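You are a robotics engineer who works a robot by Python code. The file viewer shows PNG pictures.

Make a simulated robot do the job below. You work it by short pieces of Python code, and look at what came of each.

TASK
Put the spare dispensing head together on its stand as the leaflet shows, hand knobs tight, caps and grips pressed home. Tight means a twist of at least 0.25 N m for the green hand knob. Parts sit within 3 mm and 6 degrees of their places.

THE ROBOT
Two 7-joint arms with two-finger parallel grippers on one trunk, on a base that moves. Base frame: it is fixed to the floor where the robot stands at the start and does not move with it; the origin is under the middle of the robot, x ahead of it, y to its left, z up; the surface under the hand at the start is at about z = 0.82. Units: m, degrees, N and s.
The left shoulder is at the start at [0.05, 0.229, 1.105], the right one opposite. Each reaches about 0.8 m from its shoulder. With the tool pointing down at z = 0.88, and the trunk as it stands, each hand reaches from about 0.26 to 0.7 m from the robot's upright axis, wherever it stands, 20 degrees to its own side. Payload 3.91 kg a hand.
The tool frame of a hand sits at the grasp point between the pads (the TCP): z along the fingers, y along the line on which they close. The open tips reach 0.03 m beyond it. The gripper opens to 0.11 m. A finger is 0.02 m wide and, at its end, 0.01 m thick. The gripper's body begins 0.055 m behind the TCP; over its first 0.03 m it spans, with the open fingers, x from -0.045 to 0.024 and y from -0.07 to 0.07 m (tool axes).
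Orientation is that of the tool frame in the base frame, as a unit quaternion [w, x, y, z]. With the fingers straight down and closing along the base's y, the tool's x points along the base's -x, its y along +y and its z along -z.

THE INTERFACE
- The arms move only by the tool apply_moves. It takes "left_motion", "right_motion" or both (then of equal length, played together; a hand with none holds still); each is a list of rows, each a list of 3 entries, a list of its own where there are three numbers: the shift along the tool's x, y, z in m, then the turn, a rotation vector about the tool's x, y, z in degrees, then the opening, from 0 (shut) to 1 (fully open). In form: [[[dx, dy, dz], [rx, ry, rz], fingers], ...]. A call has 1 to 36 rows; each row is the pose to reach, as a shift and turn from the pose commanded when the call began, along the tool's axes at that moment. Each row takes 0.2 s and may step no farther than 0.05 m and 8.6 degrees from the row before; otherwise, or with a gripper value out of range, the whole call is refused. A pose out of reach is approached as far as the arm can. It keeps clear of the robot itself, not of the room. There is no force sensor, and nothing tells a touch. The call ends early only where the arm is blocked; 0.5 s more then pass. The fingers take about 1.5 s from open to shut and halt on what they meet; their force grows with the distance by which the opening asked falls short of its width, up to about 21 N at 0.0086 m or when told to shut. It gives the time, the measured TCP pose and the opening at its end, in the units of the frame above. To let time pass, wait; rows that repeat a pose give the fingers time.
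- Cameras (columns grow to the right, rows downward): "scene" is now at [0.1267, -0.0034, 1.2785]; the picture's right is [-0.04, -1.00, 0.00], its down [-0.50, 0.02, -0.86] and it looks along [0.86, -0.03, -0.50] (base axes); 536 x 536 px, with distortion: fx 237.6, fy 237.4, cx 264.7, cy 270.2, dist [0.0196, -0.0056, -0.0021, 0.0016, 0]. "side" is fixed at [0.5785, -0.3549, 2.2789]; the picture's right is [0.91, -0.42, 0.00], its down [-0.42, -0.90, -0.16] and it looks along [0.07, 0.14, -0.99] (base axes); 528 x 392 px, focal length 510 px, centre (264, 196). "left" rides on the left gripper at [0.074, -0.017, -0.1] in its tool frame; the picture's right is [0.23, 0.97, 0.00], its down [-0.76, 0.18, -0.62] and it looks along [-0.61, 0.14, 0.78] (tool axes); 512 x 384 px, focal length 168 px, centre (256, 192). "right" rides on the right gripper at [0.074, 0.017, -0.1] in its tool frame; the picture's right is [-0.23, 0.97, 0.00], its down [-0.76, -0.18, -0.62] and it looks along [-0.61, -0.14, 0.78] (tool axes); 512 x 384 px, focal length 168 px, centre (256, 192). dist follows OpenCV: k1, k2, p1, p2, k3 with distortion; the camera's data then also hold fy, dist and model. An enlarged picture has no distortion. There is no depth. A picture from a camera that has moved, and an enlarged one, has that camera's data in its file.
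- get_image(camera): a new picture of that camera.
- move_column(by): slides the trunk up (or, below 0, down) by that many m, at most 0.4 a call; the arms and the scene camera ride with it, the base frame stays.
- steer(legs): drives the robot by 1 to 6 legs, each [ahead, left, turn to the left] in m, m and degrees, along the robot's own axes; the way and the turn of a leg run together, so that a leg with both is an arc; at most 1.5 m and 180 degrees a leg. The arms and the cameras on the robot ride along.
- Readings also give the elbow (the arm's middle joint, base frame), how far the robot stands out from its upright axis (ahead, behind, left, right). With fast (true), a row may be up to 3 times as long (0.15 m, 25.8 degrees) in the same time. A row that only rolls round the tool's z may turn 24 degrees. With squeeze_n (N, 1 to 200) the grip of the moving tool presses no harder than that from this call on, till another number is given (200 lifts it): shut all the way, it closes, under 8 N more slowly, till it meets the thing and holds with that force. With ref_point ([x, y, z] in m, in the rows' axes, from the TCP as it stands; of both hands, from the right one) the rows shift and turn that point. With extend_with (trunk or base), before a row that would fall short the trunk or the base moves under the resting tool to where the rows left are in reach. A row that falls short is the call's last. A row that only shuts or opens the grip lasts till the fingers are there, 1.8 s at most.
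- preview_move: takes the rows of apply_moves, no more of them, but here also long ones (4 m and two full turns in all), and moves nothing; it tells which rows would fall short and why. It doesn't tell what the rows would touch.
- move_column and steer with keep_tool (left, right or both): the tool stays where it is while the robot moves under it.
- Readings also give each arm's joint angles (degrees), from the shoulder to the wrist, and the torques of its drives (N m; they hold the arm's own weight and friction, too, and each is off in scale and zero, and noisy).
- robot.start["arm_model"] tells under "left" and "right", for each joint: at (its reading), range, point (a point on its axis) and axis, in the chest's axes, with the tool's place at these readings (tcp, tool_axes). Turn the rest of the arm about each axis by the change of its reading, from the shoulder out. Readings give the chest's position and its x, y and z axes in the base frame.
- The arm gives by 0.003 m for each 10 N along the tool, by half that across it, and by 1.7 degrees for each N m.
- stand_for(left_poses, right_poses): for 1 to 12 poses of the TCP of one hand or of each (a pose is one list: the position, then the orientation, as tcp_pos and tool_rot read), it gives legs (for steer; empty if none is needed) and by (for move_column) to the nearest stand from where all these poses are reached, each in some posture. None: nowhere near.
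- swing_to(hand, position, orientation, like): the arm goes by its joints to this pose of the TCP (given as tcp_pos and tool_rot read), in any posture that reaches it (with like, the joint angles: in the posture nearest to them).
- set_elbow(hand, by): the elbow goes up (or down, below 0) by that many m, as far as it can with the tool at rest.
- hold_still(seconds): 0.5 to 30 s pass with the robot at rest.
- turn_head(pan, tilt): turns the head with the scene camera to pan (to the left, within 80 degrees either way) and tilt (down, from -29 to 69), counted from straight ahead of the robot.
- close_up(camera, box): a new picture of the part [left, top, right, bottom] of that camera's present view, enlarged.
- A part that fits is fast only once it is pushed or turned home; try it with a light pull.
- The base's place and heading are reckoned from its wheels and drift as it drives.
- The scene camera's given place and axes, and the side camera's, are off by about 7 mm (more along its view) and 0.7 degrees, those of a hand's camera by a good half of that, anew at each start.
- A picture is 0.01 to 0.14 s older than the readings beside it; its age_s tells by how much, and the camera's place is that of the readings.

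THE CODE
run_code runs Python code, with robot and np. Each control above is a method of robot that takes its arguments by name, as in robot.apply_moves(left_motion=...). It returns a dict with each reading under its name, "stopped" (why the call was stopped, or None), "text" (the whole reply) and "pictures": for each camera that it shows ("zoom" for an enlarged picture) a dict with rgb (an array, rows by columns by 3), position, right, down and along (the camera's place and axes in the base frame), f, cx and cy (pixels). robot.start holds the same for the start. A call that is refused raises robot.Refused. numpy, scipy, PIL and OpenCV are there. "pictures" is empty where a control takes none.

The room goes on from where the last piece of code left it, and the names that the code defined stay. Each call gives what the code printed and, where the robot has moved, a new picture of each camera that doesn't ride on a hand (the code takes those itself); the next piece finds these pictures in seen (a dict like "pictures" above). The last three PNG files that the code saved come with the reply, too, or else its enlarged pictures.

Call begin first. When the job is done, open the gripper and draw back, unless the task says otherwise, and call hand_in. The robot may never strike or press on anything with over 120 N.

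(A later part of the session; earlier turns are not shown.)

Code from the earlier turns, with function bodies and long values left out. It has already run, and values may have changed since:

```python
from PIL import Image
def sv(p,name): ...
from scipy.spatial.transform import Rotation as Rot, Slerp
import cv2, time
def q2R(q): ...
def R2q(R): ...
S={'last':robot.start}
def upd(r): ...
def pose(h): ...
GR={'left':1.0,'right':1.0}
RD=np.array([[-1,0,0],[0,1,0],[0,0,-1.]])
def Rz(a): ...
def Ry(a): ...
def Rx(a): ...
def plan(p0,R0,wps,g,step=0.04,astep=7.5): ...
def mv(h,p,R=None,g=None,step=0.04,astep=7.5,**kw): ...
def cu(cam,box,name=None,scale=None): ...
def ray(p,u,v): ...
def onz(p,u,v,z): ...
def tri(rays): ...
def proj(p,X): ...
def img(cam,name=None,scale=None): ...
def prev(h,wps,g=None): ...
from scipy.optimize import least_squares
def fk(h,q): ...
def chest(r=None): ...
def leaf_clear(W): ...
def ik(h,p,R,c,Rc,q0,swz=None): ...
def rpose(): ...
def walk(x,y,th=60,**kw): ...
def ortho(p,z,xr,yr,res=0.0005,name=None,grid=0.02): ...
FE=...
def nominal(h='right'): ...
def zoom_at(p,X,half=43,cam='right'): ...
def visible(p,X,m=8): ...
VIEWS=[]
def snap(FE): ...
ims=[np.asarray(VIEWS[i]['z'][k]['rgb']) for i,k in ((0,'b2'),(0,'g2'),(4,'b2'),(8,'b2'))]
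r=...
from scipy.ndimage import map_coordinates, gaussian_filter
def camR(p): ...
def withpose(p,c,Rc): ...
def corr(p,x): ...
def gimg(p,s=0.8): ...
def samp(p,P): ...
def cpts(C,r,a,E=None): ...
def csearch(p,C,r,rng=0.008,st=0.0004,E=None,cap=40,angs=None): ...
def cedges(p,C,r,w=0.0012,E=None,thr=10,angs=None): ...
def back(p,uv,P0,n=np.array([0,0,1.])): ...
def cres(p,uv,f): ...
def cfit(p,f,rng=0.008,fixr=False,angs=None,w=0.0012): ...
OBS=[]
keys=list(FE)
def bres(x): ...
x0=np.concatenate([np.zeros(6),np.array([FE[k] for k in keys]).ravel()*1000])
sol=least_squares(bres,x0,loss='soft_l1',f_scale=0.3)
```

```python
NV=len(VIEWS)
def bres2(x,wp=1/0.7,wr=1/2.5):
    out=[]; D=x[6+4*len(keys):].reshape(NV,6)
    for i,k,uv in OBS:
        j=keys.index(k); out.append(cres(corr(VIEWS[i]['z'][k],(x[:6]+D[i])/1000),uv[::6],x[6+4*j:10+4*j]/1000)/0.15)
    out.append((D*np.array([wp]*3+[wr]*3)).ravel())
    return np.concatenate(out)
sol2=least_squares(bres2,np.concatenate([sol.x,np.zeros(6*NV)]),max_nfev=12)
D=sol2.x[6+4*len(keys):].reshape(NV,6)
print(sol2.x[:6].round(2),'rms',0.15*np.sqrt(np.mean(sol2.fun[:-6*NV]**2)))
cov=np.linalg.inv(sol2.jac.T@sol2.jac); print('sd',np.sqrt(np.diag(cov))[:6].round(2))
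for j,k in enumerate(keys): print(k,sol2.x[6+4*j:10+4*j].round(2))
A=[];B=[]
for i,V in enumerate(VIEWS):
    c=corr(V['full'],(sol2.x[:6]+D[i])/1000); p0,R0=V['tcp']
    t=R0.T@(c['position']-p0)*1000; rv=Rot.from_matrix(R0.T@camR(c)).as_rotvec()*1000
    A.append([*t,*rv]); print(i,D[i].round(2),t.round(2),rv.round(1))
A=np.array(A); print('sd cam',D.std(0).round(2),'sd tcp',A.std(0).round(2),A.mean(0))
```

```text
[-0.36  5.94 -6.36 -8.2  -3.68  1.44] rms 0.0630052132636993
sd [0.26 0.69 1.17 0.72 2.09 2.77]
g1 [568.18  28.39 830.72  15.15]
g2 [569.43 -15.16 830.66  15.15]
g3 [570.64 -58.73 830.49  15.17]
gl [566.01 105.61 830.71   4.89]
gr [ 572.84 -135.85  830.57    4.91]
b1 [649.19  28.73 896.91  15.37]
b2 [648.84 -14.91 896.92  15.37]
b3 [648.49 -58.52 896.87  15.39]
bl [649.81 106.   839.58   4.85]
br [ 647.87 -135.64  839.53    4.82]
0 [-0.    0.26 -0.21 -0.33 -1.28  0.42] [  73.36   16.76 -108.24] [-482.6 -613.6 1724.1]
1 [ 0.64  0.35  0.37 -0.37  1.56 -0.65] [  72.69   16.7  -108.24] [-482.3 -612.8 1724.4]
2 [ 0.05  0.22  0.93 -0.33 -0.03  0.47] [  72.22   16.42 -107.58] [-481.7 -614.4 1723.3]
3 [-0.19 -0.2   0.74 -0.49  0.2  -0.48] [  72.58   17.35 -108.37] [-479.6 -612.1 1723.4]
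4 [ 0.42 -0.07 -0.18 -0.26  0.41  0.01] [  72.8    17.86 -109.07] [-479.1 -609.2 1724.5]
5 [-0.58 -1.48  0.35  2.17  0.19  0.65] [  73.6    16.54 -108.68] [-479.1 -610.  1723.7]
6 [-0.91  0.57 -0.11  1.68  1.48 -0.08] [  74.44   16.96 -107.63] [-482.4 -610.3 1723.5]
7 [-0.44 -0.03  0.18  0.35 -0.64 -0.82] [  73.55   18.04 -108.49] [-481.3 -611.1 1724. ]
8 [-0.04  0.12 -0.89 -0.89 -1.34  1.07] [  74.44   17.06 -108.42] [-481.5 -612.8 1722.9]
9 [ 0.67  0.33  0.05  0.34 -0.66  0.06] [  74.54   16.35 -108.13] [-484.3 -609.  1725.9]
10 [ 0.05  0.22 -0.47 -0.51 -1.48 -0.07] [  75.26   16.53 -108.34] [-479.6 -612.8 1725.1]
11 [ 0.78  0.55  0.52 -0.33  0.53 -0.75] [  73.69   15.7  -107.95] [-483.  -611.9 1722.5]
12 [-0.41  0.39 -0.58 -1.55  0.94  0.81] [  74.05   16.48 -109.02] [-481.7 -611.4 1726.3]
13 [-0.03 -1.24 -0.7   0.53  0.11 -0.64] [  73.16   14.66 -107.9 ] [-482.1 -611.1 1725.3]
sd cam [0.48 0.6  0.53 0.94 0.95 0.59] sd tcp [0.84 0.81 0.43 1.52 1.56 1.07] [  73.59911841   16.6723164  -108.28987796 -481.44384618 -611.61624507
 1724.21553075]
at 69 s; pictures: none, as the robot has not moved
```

```python
CAL=sol2.x[:6]/1000
CT=A.mean(0)[:3]/1000; CR=Rot.from_rotvec(A.mean(0)[3:]/1000).as_matrix()
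MAP={k:sol2.x[6+4*j:10+4*j]/1000 for j,k in enumerate(keys)}
def toolcam(p): return withpose(p,CT,CR)
def sv2(ims,name,cols=2,scale=1):
    ims=[np.asarray(i['rgb'] if isinstance(i,dict) else i).astype('uint8') for i in ims]
    while len(ims)%cols: ims.append(ims[0]*0)
    im=Image.fromarray(np.vstack([np.hstack(ims[i:i+cols]) for i in range(0,len(ims),cols)]))
    if scale!=1: im=im.resize((int(im.width*scale),int(im.height*scale)),Image.LANCZOS)
    im.save(name)
def draw(p,polys,col=(255,0,255),im=None,s=1):
    im=np.ascontiguousarray(np.asarray(p['rgb']).astype('uint8')) if im is None else im
    if s!=1 and im.shape[1]==np.asarray(p['rgb']).shape[1]: im=cv2.resize(im,None,fx=s,fy=s,interpolation=cv2.INTER_CUBIC)
    for P in polys:
        uv=proj(p,np.array(P,float))*s-0.5
        cv2.polylines(im,[np.round(uv*16).astype('int32')],False,col,1,cv2.LINE_AA,4)
    return im
def fingers(w):
    out=[]
    for s in (1,-1):
        y=s*w/2; out.append([[0.01,y,-0.02],[0.01,y,0.03],[-0.01,y,0.03],[-0.01,y,-0.02]]); out.append([[0.01,y,0.03],[0.01,y+s*0.01,0.03],[0.01,y+s*0.01,0.0]])
    return out
def grip(g,h='right',n=1,**kw):
    GR[h]=g
    r=upd(robot.apply_moves(**{h+'_motion':[[[0,0,0],[0,0,0],g]]*n},**kw)); print('width',r[h+'_gripper_width'],r['stopped']); return r
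r=mv('right',[0.62,-0.3+0.1,1.15],Rz(-225)@RD)
p=toolcam(img('right')); ims=[]
for s in (1,-1):
    z=toolcam(zoom_at(p,[0,s*0.055,0.022])); ims.append(draw(z,fingers(0.11)))
    globals()['FO%d'%(s+1)]=z
r=grip(0.2); w=r['right_gripper_width']
z=toolcam(zoom_at(p,[0,0,0.022])); ims.append(draw(z,fingers(w))); F2=z; w2=w
r=grip(0.0); w=r['right_gripper_width']
z=toolcam(zoom_at(p,[0,0,0.022])); ims.append(draw(z,fingers(w))); F0=z
sv2(ims,'a.png',2,1.25)
```

```text
right at [ 0.6222 -0.1977  1.153 ] err [2.2 2.3 3. ] ang 0.12 w 0.11 stop None
width 0.022 None
width 0.0001 None
at 73 s; pictures: scene, side, a.png
```

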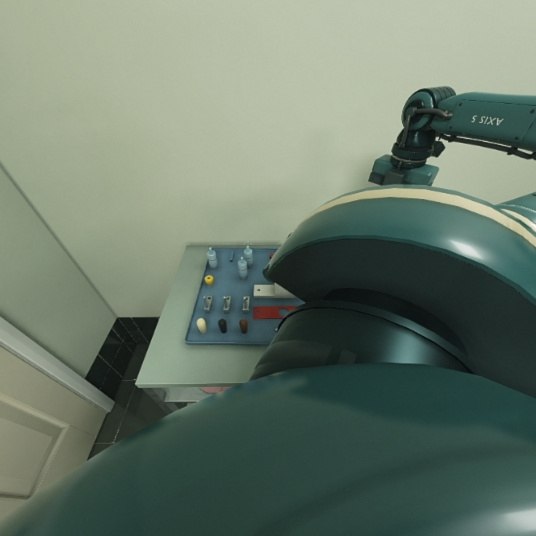

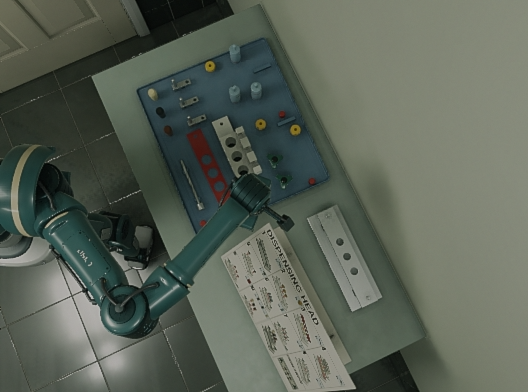

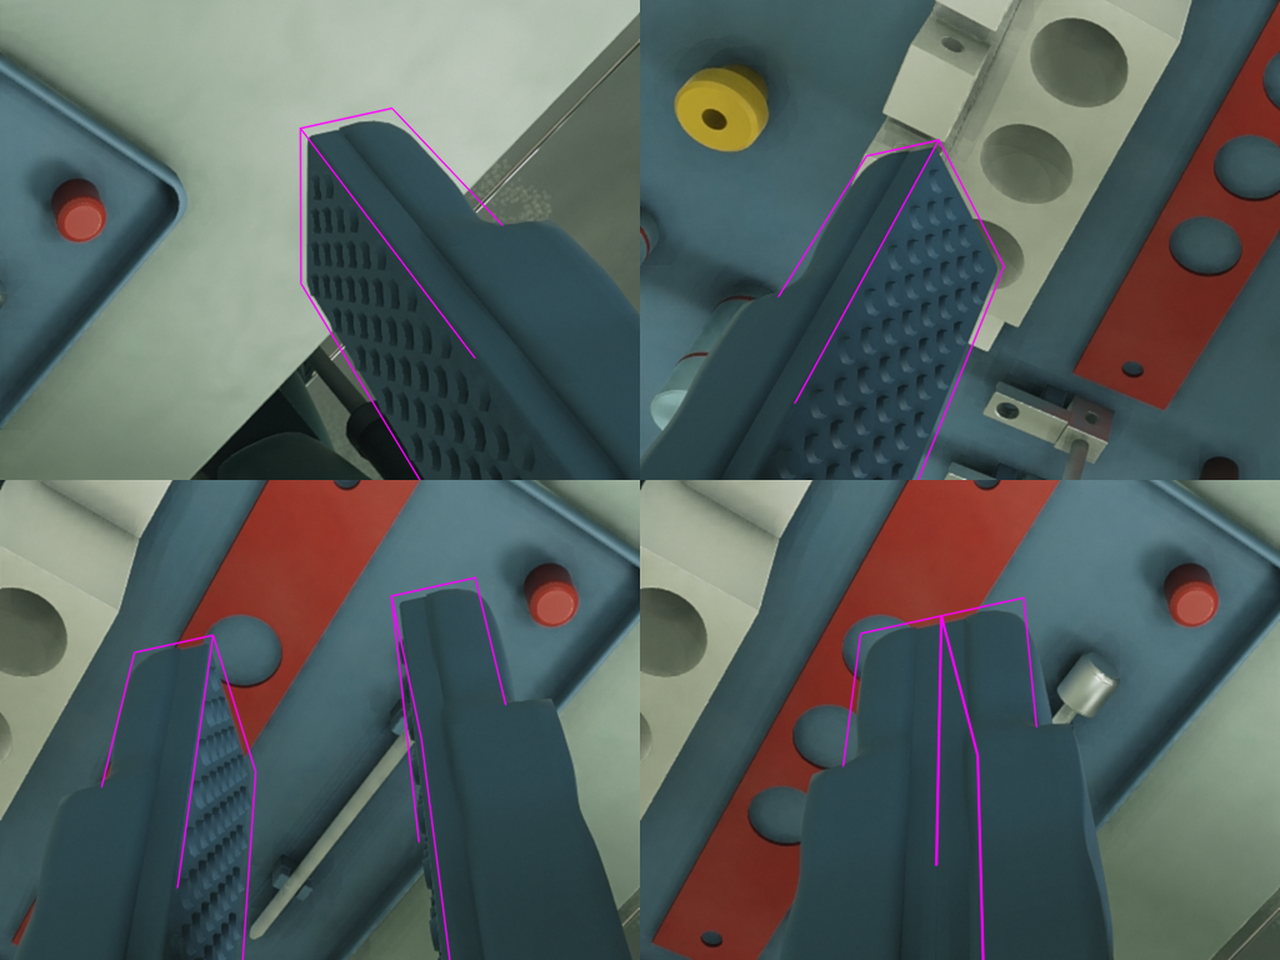

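```python
CT[1]=0.0164
def setcam(p):
    c=corr(p,CAL); Rc=camR(c); R=Rc@CR.T
    S['cam']=(c['position'],Rc); S['est']=(c['position']-R@CT,R); S['full']=c
    return c
def look(name=None,scale=2,wait=0.0):
    if wait: upd(robot.hold_still(seconds=wait))
    c=setcam(img('right'))
    if name: Image.fromarray(np.asarray(c['rgb']).astype('uint8')[::-1,::-1]).resize((512*scale,384*scale),Image.LANCZOS).save(name)
    return c
def zm(X,half=43):
    z=zoom_at(S['full'],X,half); return withpose(z,*S['cam'])
def est(): return S['est'][0].copy(),S['est'][1].copy()
def path(wps,g=None,step=0.04,astep=7.5,quiet=False,hold=0,**kw):
    p0,R0=est()
    if g is not None: GR['right']=g
    wps=[(np.array(p,float),R0 if R is None else R) for p,R in wps]
    rows=plan(p0,R0,wps,GR['right'],step,astep); rows+=[rows[-1]]*hold
    assert len(rows)<=36,len(rows)
    r=upd(robot.apply_moves(right_motion=rows,**kw))
    p,R=wps[-1]; p1,R1=pose('right'); e=(p1-p)*1000; ea=np.degrees(Rot.from_matrix(R1@R.T).as_rotvec())
    S['est']=(p.copy(),R.copy()); S['err']=e; S['ea']=ea
    short=[l for l in r['text'].split('\n') if 'short' in l or 'block' in l or 'stopp' in l]
    if r['stopped'] or short:
        print('!! STOPPED',r['stopped'],short); S['est']=(p1,R1)
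    if not quiet: print('->',(p*1000).round(1),'err',e.round(1),'ang',ea.round(1),'w',r['right_gripper_width'],'elb z',r['right_elbow'][2])
    return r
def go(p,R=None,**kw): return path([(p,R)],**kw)
def rel(d,dR=None,**kw):
    p,R=est(); return go(p+np.array(d,float),R if dR is None else dR@R,**kw)
def mkfit(feats,rng=0.004):
    ob=[]
    for k,f in feats.items():
        if not visible(S['full'],f[:3]): continue
        z=zm(f[:3]); g,uv,n=cfit(z,f,rng)
        if g is not None and n>40: ob.append((k,z,uv))
    return ob
def resect(feats,ob,wr=0.3):
    c0,R0=S['cam']
    def f(x):
        c=c0+x[:3]/1000; R=Rot.from_rotvec(x[3:]/1000).as_matrix()@R0
        return np.concatenate([cres(withpose(z,c,R),uv[::3],feats[k])/0.15 for k,z,uv in ob]+[x[:3]/5,x[3:]*wr])
    s=least_squares(f,np.zeros(6),loss='soft_l1'); c=c0+s.x[:3]/1000; R=Rot.from_rotvec(s.x[3:]/1000).as_matrix()@R0
    Rt=R@CR.T
    return c-Rt@CT,Rt,s
look(); grip(1.0)
go([0.62,-0.02,1.05],Rz(-160)@RD); go([0.64,-0.03,0.97],Rz(-90)@RD)
FB={k:MAP[k] for k in ('g1','g2','g3','b1','b2','b3','br','gr')}
look(); pv=None
for d in [(0,0,0),(1,0,0),(1,0,0),(-1,0,0),(0,1,0),(0,0.5,0),(0,-1.5,0),(0,0,-1),(0,0,-10),(0,0,30),(0,0,-30),(30,0,0),(-30,0,0)]:
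    rel(np.array(d)/1000,quiet=True); e=est(); rd=pose('right')[0]
    look(); ob=mkfit(FB); p,R,s=resect(FB,ob)
    if pv is not None: print(d,'actual',((p-pv[0])*1000).round(2),'rot',np.degrees(Rot.from_matrix(R@pv[1].T).as_rotvec()).round(2),'| cam-read',((est()[0]-p)*1000).round(1),'tcp-read',((rd-p)*1000).round(1),len(ob))
    pv=(p,R); S['est']=e
Image.new('RGB',(8,8)).save('n.png')
```

```text
width 0.1099 None
-> [ 620.  -20. 1050.] err [-5.6 -0.2 -1.5] ang [-0.3  0.2  0.5] w 0.1099 elb z 1.3238
-> [640. -30. 970.] err [-2.1  0.2 -0.1] ang [ 0.  -0.2 -0. ] w 0.1099 elb z 1.3137
(1, 0, 0) actual [ 0.9  -0.38  0.15] rot [ 0.02 -0.02 -0.08] | cam-read [-0.2 -0.6 -0.2] tcp-read [-2.   0.9 -0.9] 8
(1, 0, 0) actual [ 0.98  0.06 -0.01] rot [ 0.   -0.    0.02] | cam-read [ 0.2 -0.2  0.2] tcp-read [-1.5 -0.  -0.5] 8
(-1, 0, 0) actual [0.06 0.08 0.1 ] rot [ 0.01 -0.01  0.01] | cam-read [ 0.2 -0.2  0.2] tcp-read [-1.5 -0.  -0.5] 8
(0, 1, 0) actual [-0.93  0.98  0.02] rot [ 0.01 -0.01 -0.01] | cam-read [-0.   0.1 -0.4] tcp-read [-0.9 -0.1 -0.8] 8
(0, 0.5, 0) actual [-0.06 -0.37 -0.05] rot [-0.    0.01  0.02] | cam-read [-0.1  0.  -0.5] tcp-read [-0.8 -0.1 -0.8] 8
(0, -1.5, 0) actual [-1.01 -1.05 -1.06] rot [-0.02  0.   -0.01] | cam-read [ 0.   0.2 -0.4] tcp-read [-1.7  0.7 -1. ] 8
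(0, 0, -1) actual [-0.1  -0.06 -0.96] rot [ 0.03 -0.01 -0.  ] | cam-read [ 0.4 -1.2 -0.7] tcp-read [-1.7  0.4 -0.5] 8
(0, 0, -10) actual [ 0.19  0.33 -9.34] rot [-0.    0.03  0.04] | cam-read [-0.3 -0.6 -1.5] tcp-read [-0.8  0.7 -0.4] 8
(0, 0, 30) actual [ 0.91 -0.92 30.74] rot [-0.01 -0.07  0.02] | cam-read [ 0.2  0.  -0. ] tcp-read [-1.9 -0.9 -0.4] 8
(0, 0, -30) actual [  0.27   1.66 -31.09] rot [-0.02  0.14 -0.07] | cam-read [-1.2 -0.1  0.3] tcp-read [-1.   0.3 -0.9] 8
(30, 0, 0) actual [29.16  0.06  1.85] rot [0.07 0.06 0.05] | cam-read [0.3 0.3 0.3] tcp-read [-0.5 -1.9 -0.3] 7
(-30, 0, 0) actual [-29.14   1.87   1.79] rot [-0.06 -0.21 -0.06] | cam-read [0.2 0.3 0.6] tcp-read [-1.9 -0.6 -0.9] 8
at 86 s; pictures: scene, side, n.png
```

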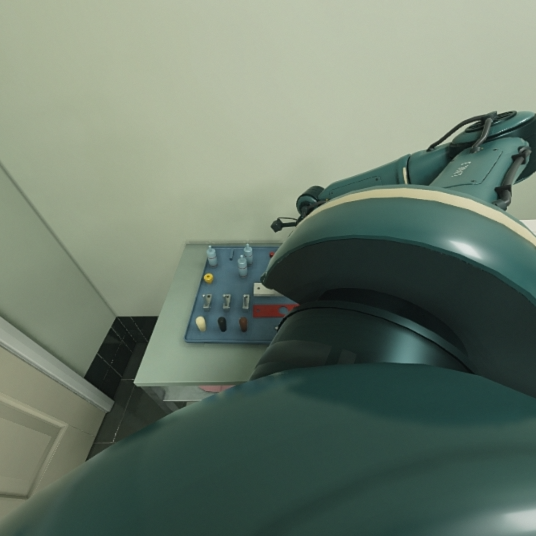

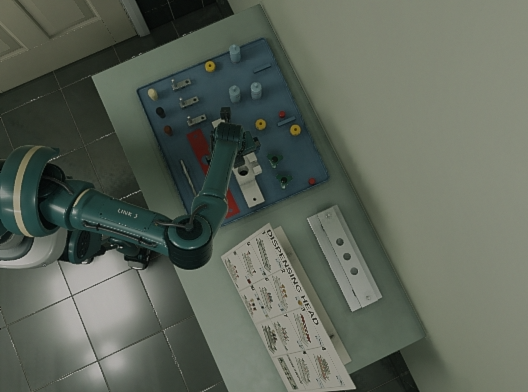

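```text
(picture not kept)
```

```python
def flip(p): return np.asarray(p['rgb'])[::-1,::-1]
go([0.70,-0.02,1.0],Rz(-45)@RD); go([0.73,-0.02,0.98],Ry(-25)@RD)
c=look('a.png'); Z1={}
for k,X in dict(n1=[0.745,0.05,0.845],k1=[0.745,-0.062,0.855],k2=[0.745,-0.127,0.855],cap=[0.81,0.058,0.84]).items(): Z1[k]=zm(X)
sv2([flip(z) for z in Z1.values()],'b.png',2,1.25)
```

```text
-> [ 700.  -20. 1000.] err [-2.3  0.  -2.8] ang [-0.   0.3  0.1] w 0.1099 elb z 1.296
-> [730. -20. 980.] err [-2.8  1.1 -1.6] ang [-0.   0.3  0.2] w 0.1099 elb z 1.3061
at 90 s; pictures: scene, side, a.png, b.png
```

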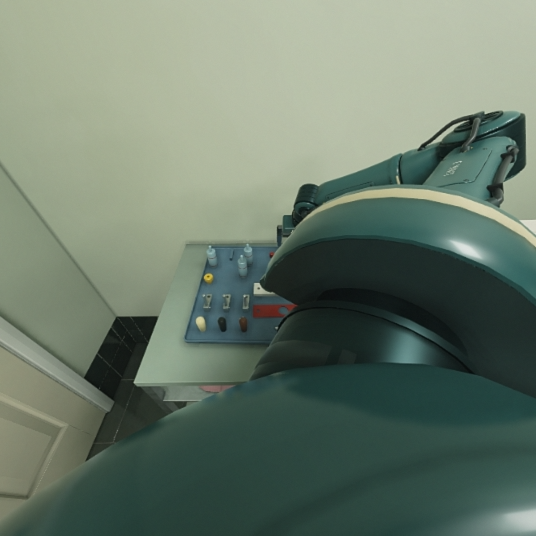

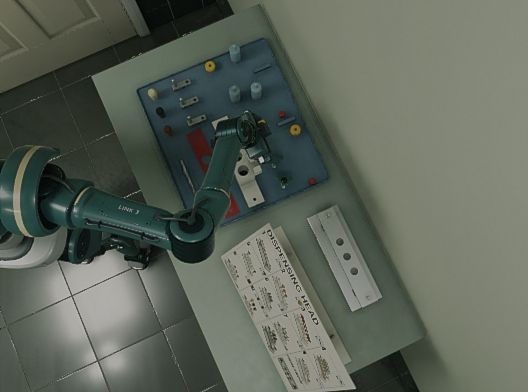

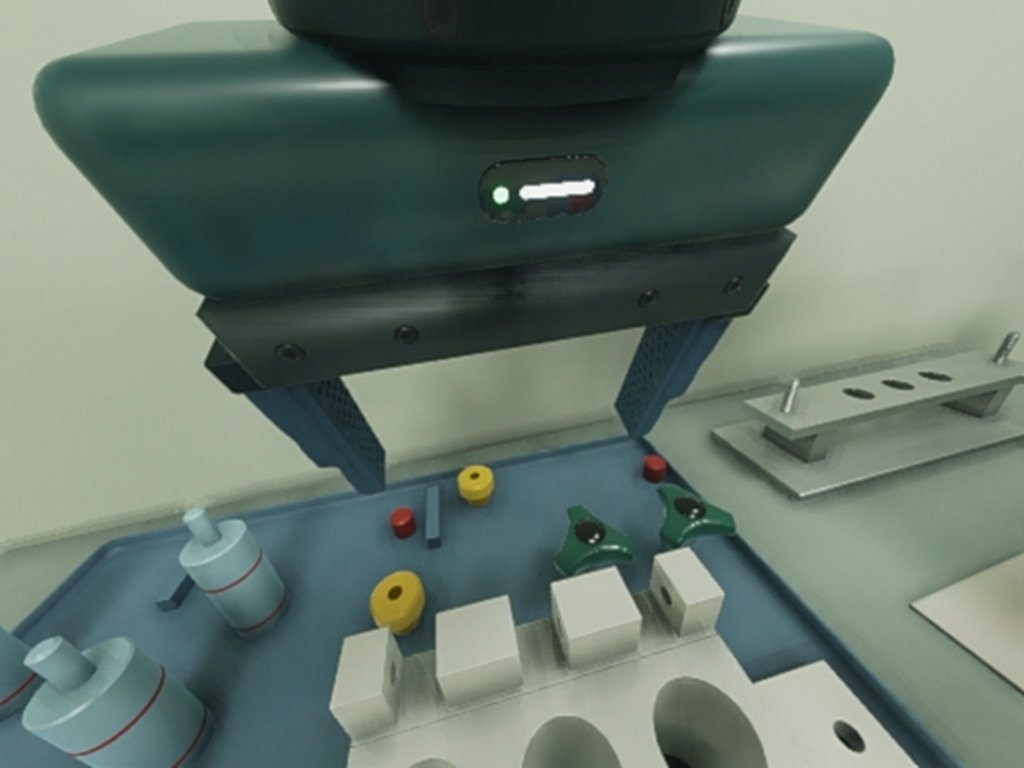

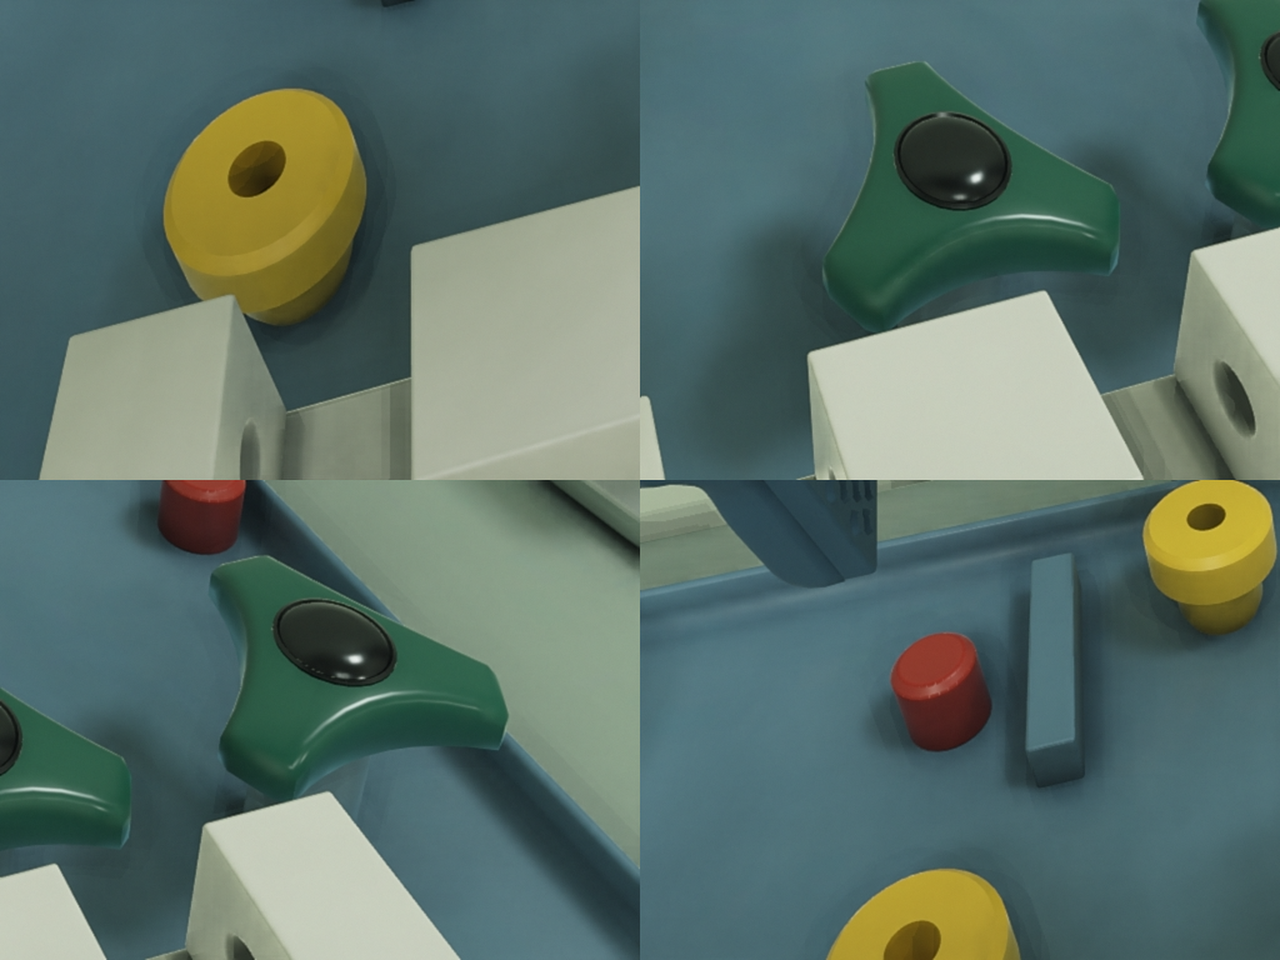

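```python
go([0.73,0.0,1.02],Rz(-45)@RD); go([0.76,0.03,1.0],Rz(-90)@RD); go([0.765,0.045,0.955],Rx(-40)@Rz(-90)@RD)
c=look('a.png'); Z2={}
for k,X in dict(n1=[0.742,0.05,0.845],k1=[0.742,-0.062,0.855],lug=[0.69,0.04,0.90],n2=[0.82,0.0,0.845]).items(): Z2[k]=zm(X)
sv2([flip(z) for z in Z2.values()],'b.png',2,1.25)
```

```text
-> [ 730.    0. 1020.] err [ 0.1 -1.2  0.6] ang [ 0.2 -0.1 -0.2] w 0.1099 elb z 1.2875
-> [ 760.   30. 1000.] err [ 0.  -1.9  0.3] ang [0.2 0.3 0.2] w 0.1099 elb z 1.2692
-> [765.  45. 955.] err [ 0.3 -2.1 -0.4] ang [-0.2  0.2 -0.3] w 0.1099 elb z 1.2174
at 95 s; pictures: scene, side, a.png, b.png
```

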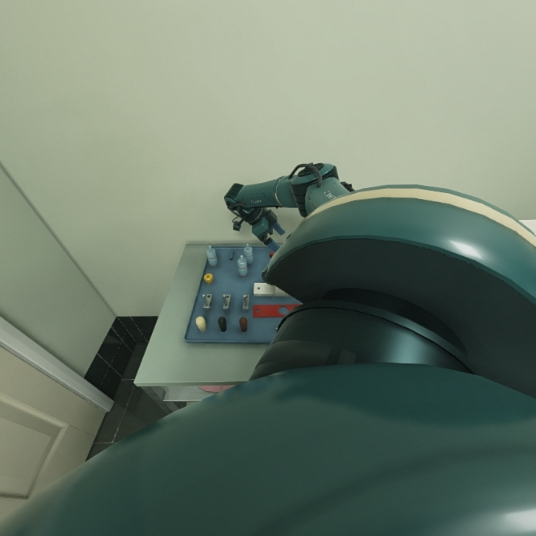

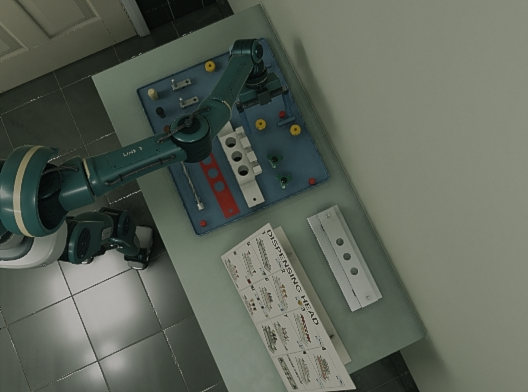

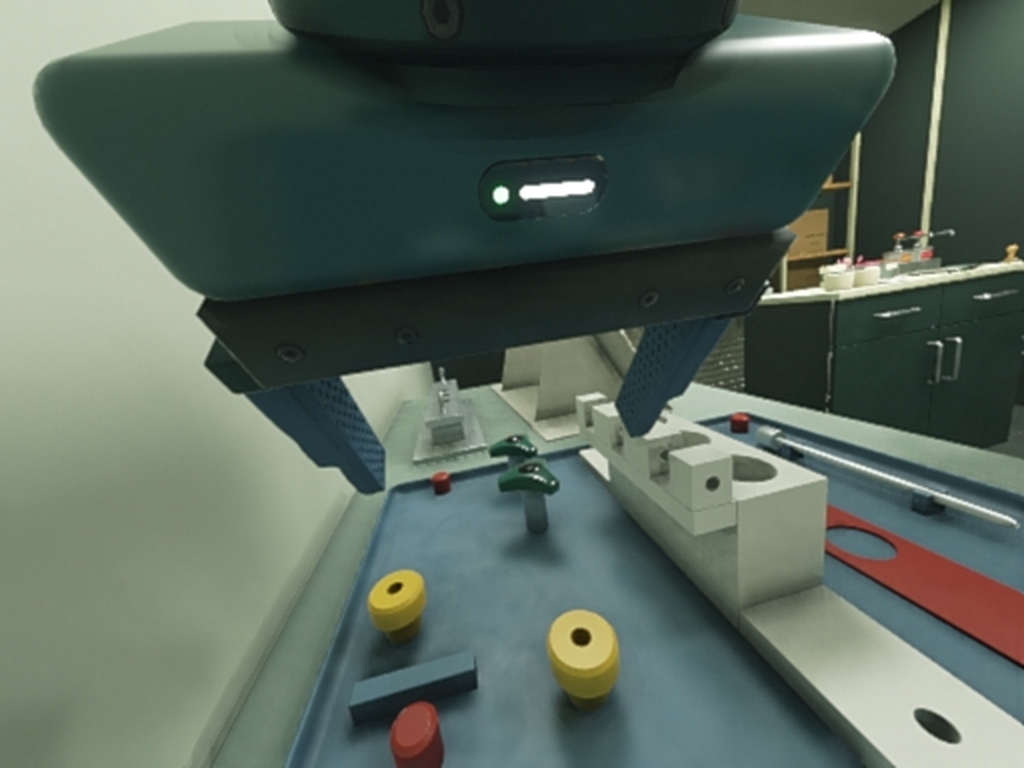

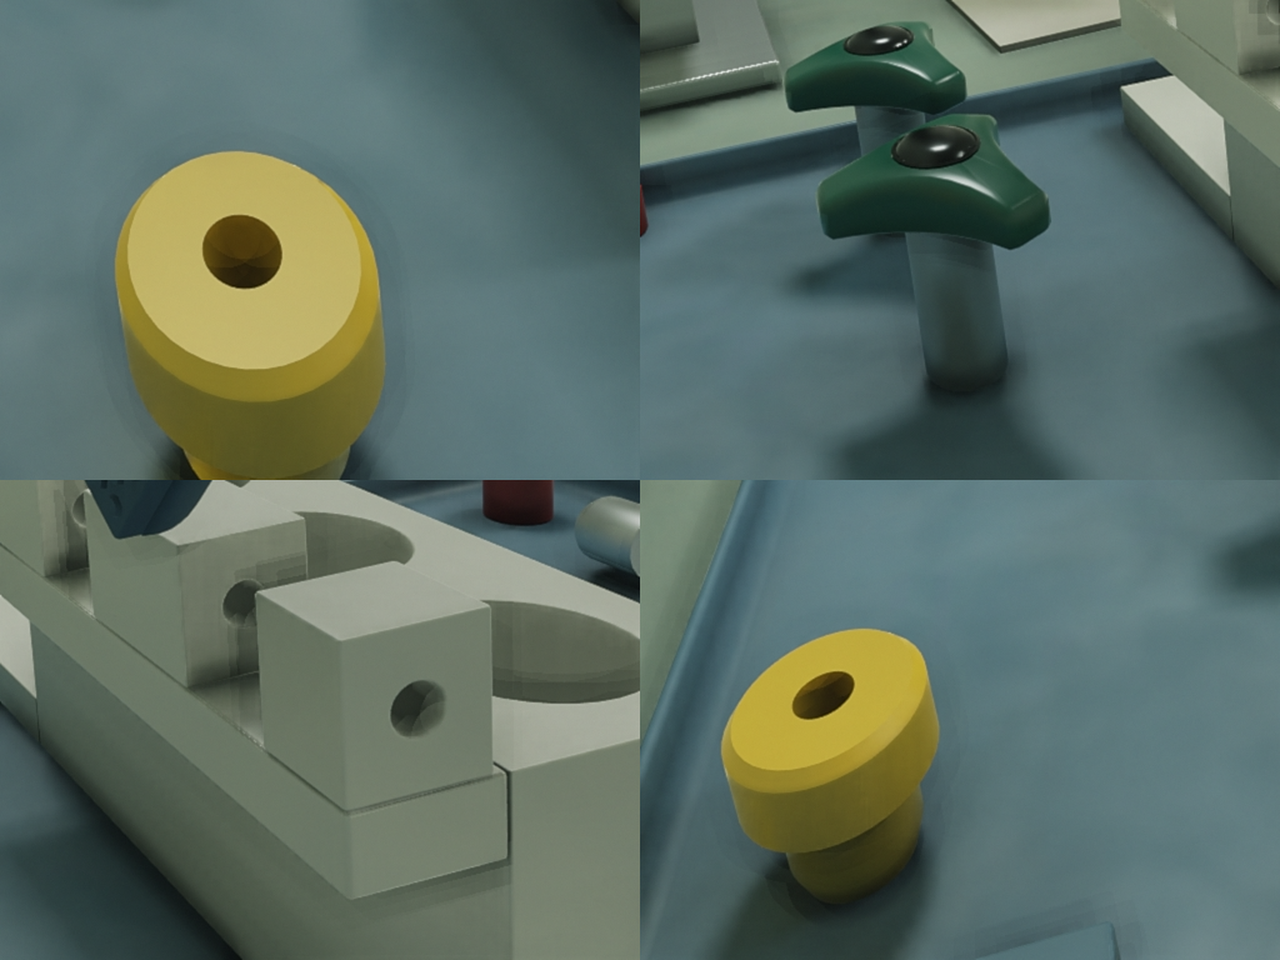

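```python
def px(Z,u,v,s=1.25,cols=2):
    Z=list(Z.values()) if isinstance(Z,dict) else Z
    u/=s; v/=s; i=int(v//384)*cols+int(u//512)
    return Z[i],512-(u%512),384-(v%384)
def rr(Z,u,v,**k): return ray(*px(Z,u,v,**k))
def T2(a,b):
    x,e=tri([a,b]); return (x*1000).round(1),e[0]
def pl_(Z,u,v,axis,val,**k):
    o,d=rr(Z,u,v,**k); return ((o+d*(val/1000-o[axis])/d[axis])*1000).round(1)
print('n1',T2(rr(Z1,257,168),rr(Z2,242,251)))
print('n2',T2(rr(Z1,1205,517),rr(Z2,823,695)))
print('k1',T2(rr(Z1,953,160),rr(Z2,936,147)))
print('k2',T2(rr(Z1,335,642),rr(Z2,879,41)))
A1=T2(rr(Z1,72,338),rr(Z2,342,640)); print('lug +x+y',A1)
print('lug +x-y',T2(rr(Z1,233,297),rr(Z2,257,593)))
y=A1[0][1]
for n,(u,v) in dict(top_in=(490,604),hole=(418,708),holetop=(420,680),holeL=(391,712),lugbot=(349,810),lugbot_in=(493,765),shelf_bot=(354,897),shelf_in=(507,770),shelf_inb=(507,858)).items(): print(n,pl_(Z2,u,v,1,y))
```

```text
n1 (array([753.3,  57.4, 854.9]), 0.8)
n2 (array([837.8,   1.2, 855.2]), 0.73)
k1 (array([744.4, -60.3, 876.8]), 0.81)
k2 (array([ 743.8, -125.1,  876.7]), 0.87)
lug +x+y (array([695.7,  53.6, 918. ]), 0.64)
lug +x-y (array([695.8,  38.7, 917.7]), 0.79)
top_in [677.4  53.6 918.4]
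hole [687.1  53.6 907.7]
holetop [686.7  53.6 911.1]
holeL [690.6  53.6 908. ]
lugbot [696.5  53.6 896.9]
lugbot_in [677.3  53.6 897.9]
shelf_bot [696.3  53.6 885.4]
shelf_in [675.5  53.6 896.7]
shelf_inb [675.6  53.6 885. ]
at 95 s; pictures: none, as the robot has not moved
```

```python
go([0.76,0.03,1.03],Rz(-90)@RD); go([0.76,0.0,1.17],Rz(-90)@RD)
walk(0.035,-0.30); c=look('a.png'); L1=c; print(est()[0],S['last']['right_elbow'])
go([0.76,-0.42,1.16],Rz(-150)@RD); c=look('b.png'); L2=c
```

```text
-> [ 760.   30. 1030.] err [-1.4  0.   0.3] ang [ 0.2 -0.2  0.3] w 0.1099 elb z 1.2749
-> [ 760.    0. 1170.] err [-4.1  1.4 -1.5] ang [ 0.3 -0.2  0.3] w 0.1099 elb z 1.2842
robot [0.0376, -0.2945, 60.6] stop None
[ 0.76476346 -0.34140646  1.17011406] [0.5298, -0.5173, 1.2847]
-> [ 760. -420. 1160.] err [-2.6  1.3 -0.3] ang [ 0.1  0.3 -0.1] w 0.1099 elb z 1.2937
at 104 s; pictures: scene, side, a.png, b.png
```

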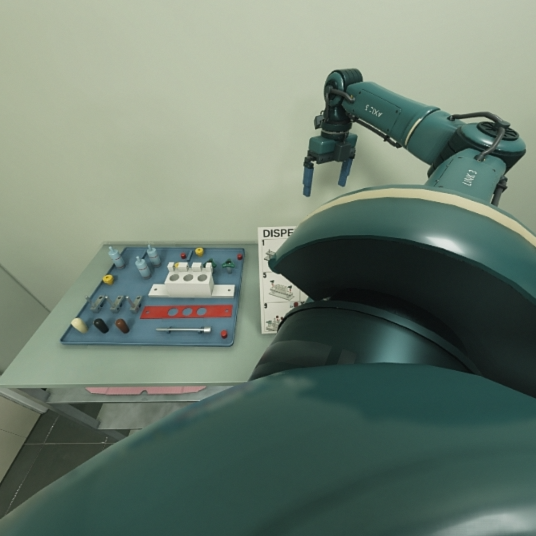

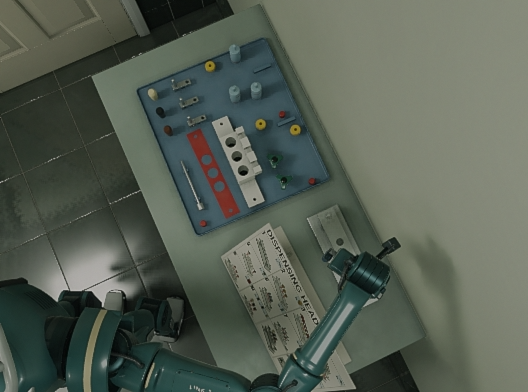

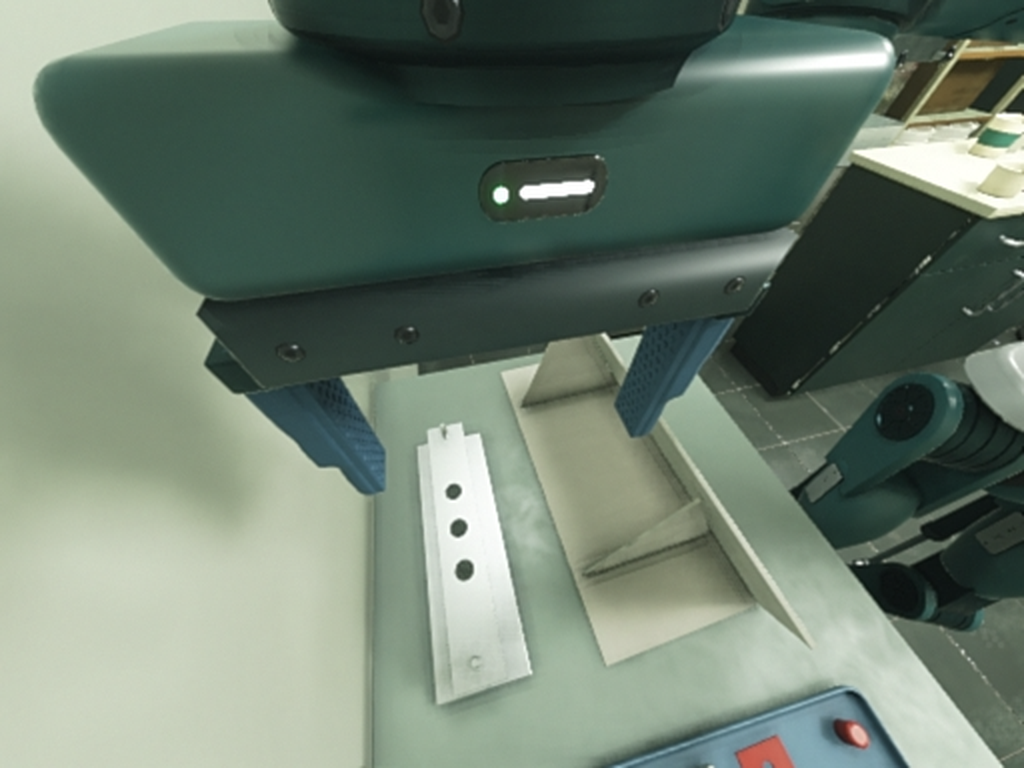

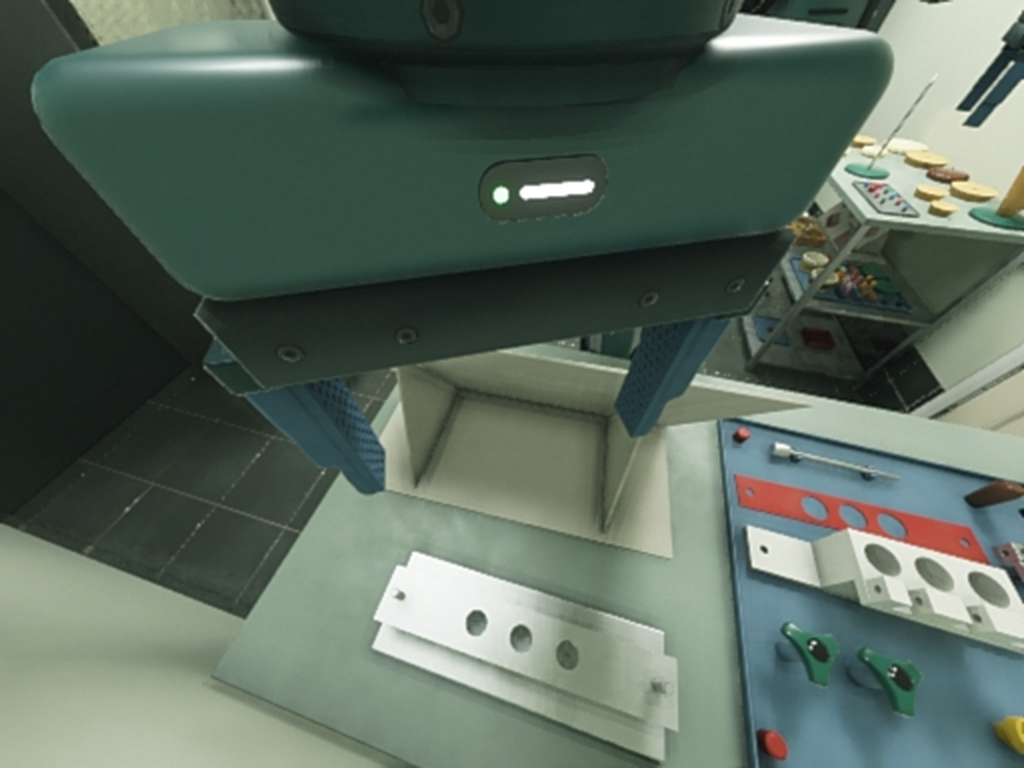

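```python
def fr(c,u,v,s=2): return ray(c,512-u/s,384-v/s)
print('h1',T2(fr(L1,464,570),fr(L2,567,654)),'h2',T2(fr(L1,458,527),fr(L2,521,638)),'h3',T2(fr(L1,454,491),fr(L2,477,622)))
print('leaf top-left',T2(fr(L1,812,645),fr(L2,812,407)))
print('leaf base rear left',T2(fr(L1,607,664),fr(L2,672,557)))
print('stand base corners',T2(fr(L1,533,673),fr(L2,665,632)),T2(fr(L1,437,702),fr(L2,665,757)))
def zz(c,u,v,z): o,d=fr(c,u,v); return (o+d*(z-o[2])/d[2]).round(3)
print('leaf top edge',zz(L2,510,349,1.08),zz(L2,700,385,1.08),zz(L1,700,470,1.08))
print('wall',zz(L1,372,700,0.824),zz(L2,211,679,0.824),'cart leg',zz(L2,748,372,0),zz(L2,850,392,0))
def clearance():
    c,Rc=chest(); _,_,pts=fk('right',S['last']['right_joint angles']); W=pts@Rc.T+c
    return round(leaf_clear(W),3)
go([0.78,-0.38,1.05],Rz(-90)@RD); print(clearance())
go([0.78,-0.38,0.99]); print(clearance(),S['last']['right_joint angles'])
```

```text
h1 (array([ 814.1, -348.3,  876.7]), 1.08) h2 (array([ 814.9, -391.6,  881.7]), 0.73) h3 (array([ 814.8, -434.7,  880.1]), 0.47)
leaf top-left (array([ 647.3, -241. , 1084.1]), 0.81)
leaf base rear left (array([ 686.8, -239.8,  828.1]), 0.69)
stand base corners (array([ 764.1, -249.7,  835. ]), 0.38) (array([ 856.6, -250.6,  842.4]), 1.3)
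leaf top edge [ 0.65  -0.452  1.08 ] [ 0.646 -0.31   1.08 ] [ 0.645 -0.33   1.08 ]
wall [ 0.924 -0.265  0.824] [ 0.931 -0.677  0.824] cart leg [-0.581  0.422  0.   ] [-0.584  0.874  0.   ]
-> [ 780. -380. 1050.] err [-1.6 -0.6 -0.7] ang [-0.2 -0.2 -0. ] w 0.1099 elb z 1.2859
0.183
-> [ 780. -380.  990.] err [ 0.3 -1.3 -2.1] ang [-0.2 -0.2 -0.2] w 0.1099 elb z 1.2776
0.145 [66.5, 94.1, -89.2, 68.5, -79.9, 69.6, -56.7]
at 107 s; pictures: scene, side
```

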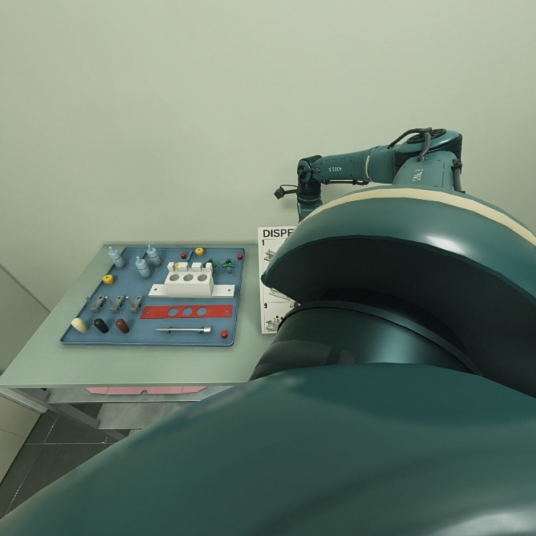

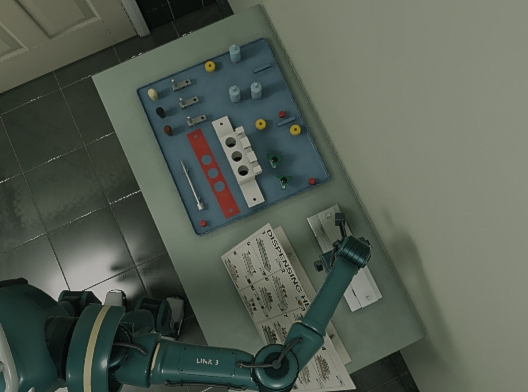

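```python
def leaf_clear(W):
    a,b=W[3],W[5]; best=9
    for s in np.linspace(0,1,30):
        P=a+(b-a)*s; y=np.clip(P[1],-0.68,-0.24); best=min(best,np.linalg.norm(P-np.array([0.649,y,1.084])))
    return best
SX=dict(sl=[0.8135,-0.271,0.895],h1=[0.814,-0.348,0.878],h3=[0.815,-0.435,0.878],sr=[0.816,-0.513,0.895])
go([0.80,-0.345,0.97]); print(clearance()); c=look(wait=0.5); Z3={k:zm(X) for k,X in SX.items()}
sv2([flip(z) for z in Z3.values()],'a.png',2,1.25)
go([0.80,-0.39,1.0],Rz(-10)@RD); go([0.81,-0.39,0.985],Ry(-8)@Rz(-10)@RD);print(clearance()); c=look(wait=0.5); Z4={k:zm(X) for k,X in SX.items()}
sv2([flip(z) for z in Z4.values()],'b.png',2,1.25)
```

```text
-> [ 800. -345.  970.] err [-0.3  1.2 -0.6] ang [-0.1 -0.1 -0.2] w 0.1099 elb z 1.2591
0.126
-> [ 800. -390. 1000.] err [ 1.2 -0.9 -0.4] ang [ 0.6 -0.   0.1] w 0.1099 elb z 1.276
-> [ 810. -390.  985.] err [ 0.4  0.1 -0.3] ang [-0.   0.1  0.1] w 0.1099 elb z 1.2774
0.135
at 112 s; pictures: scene, side, a.png, b.png
```

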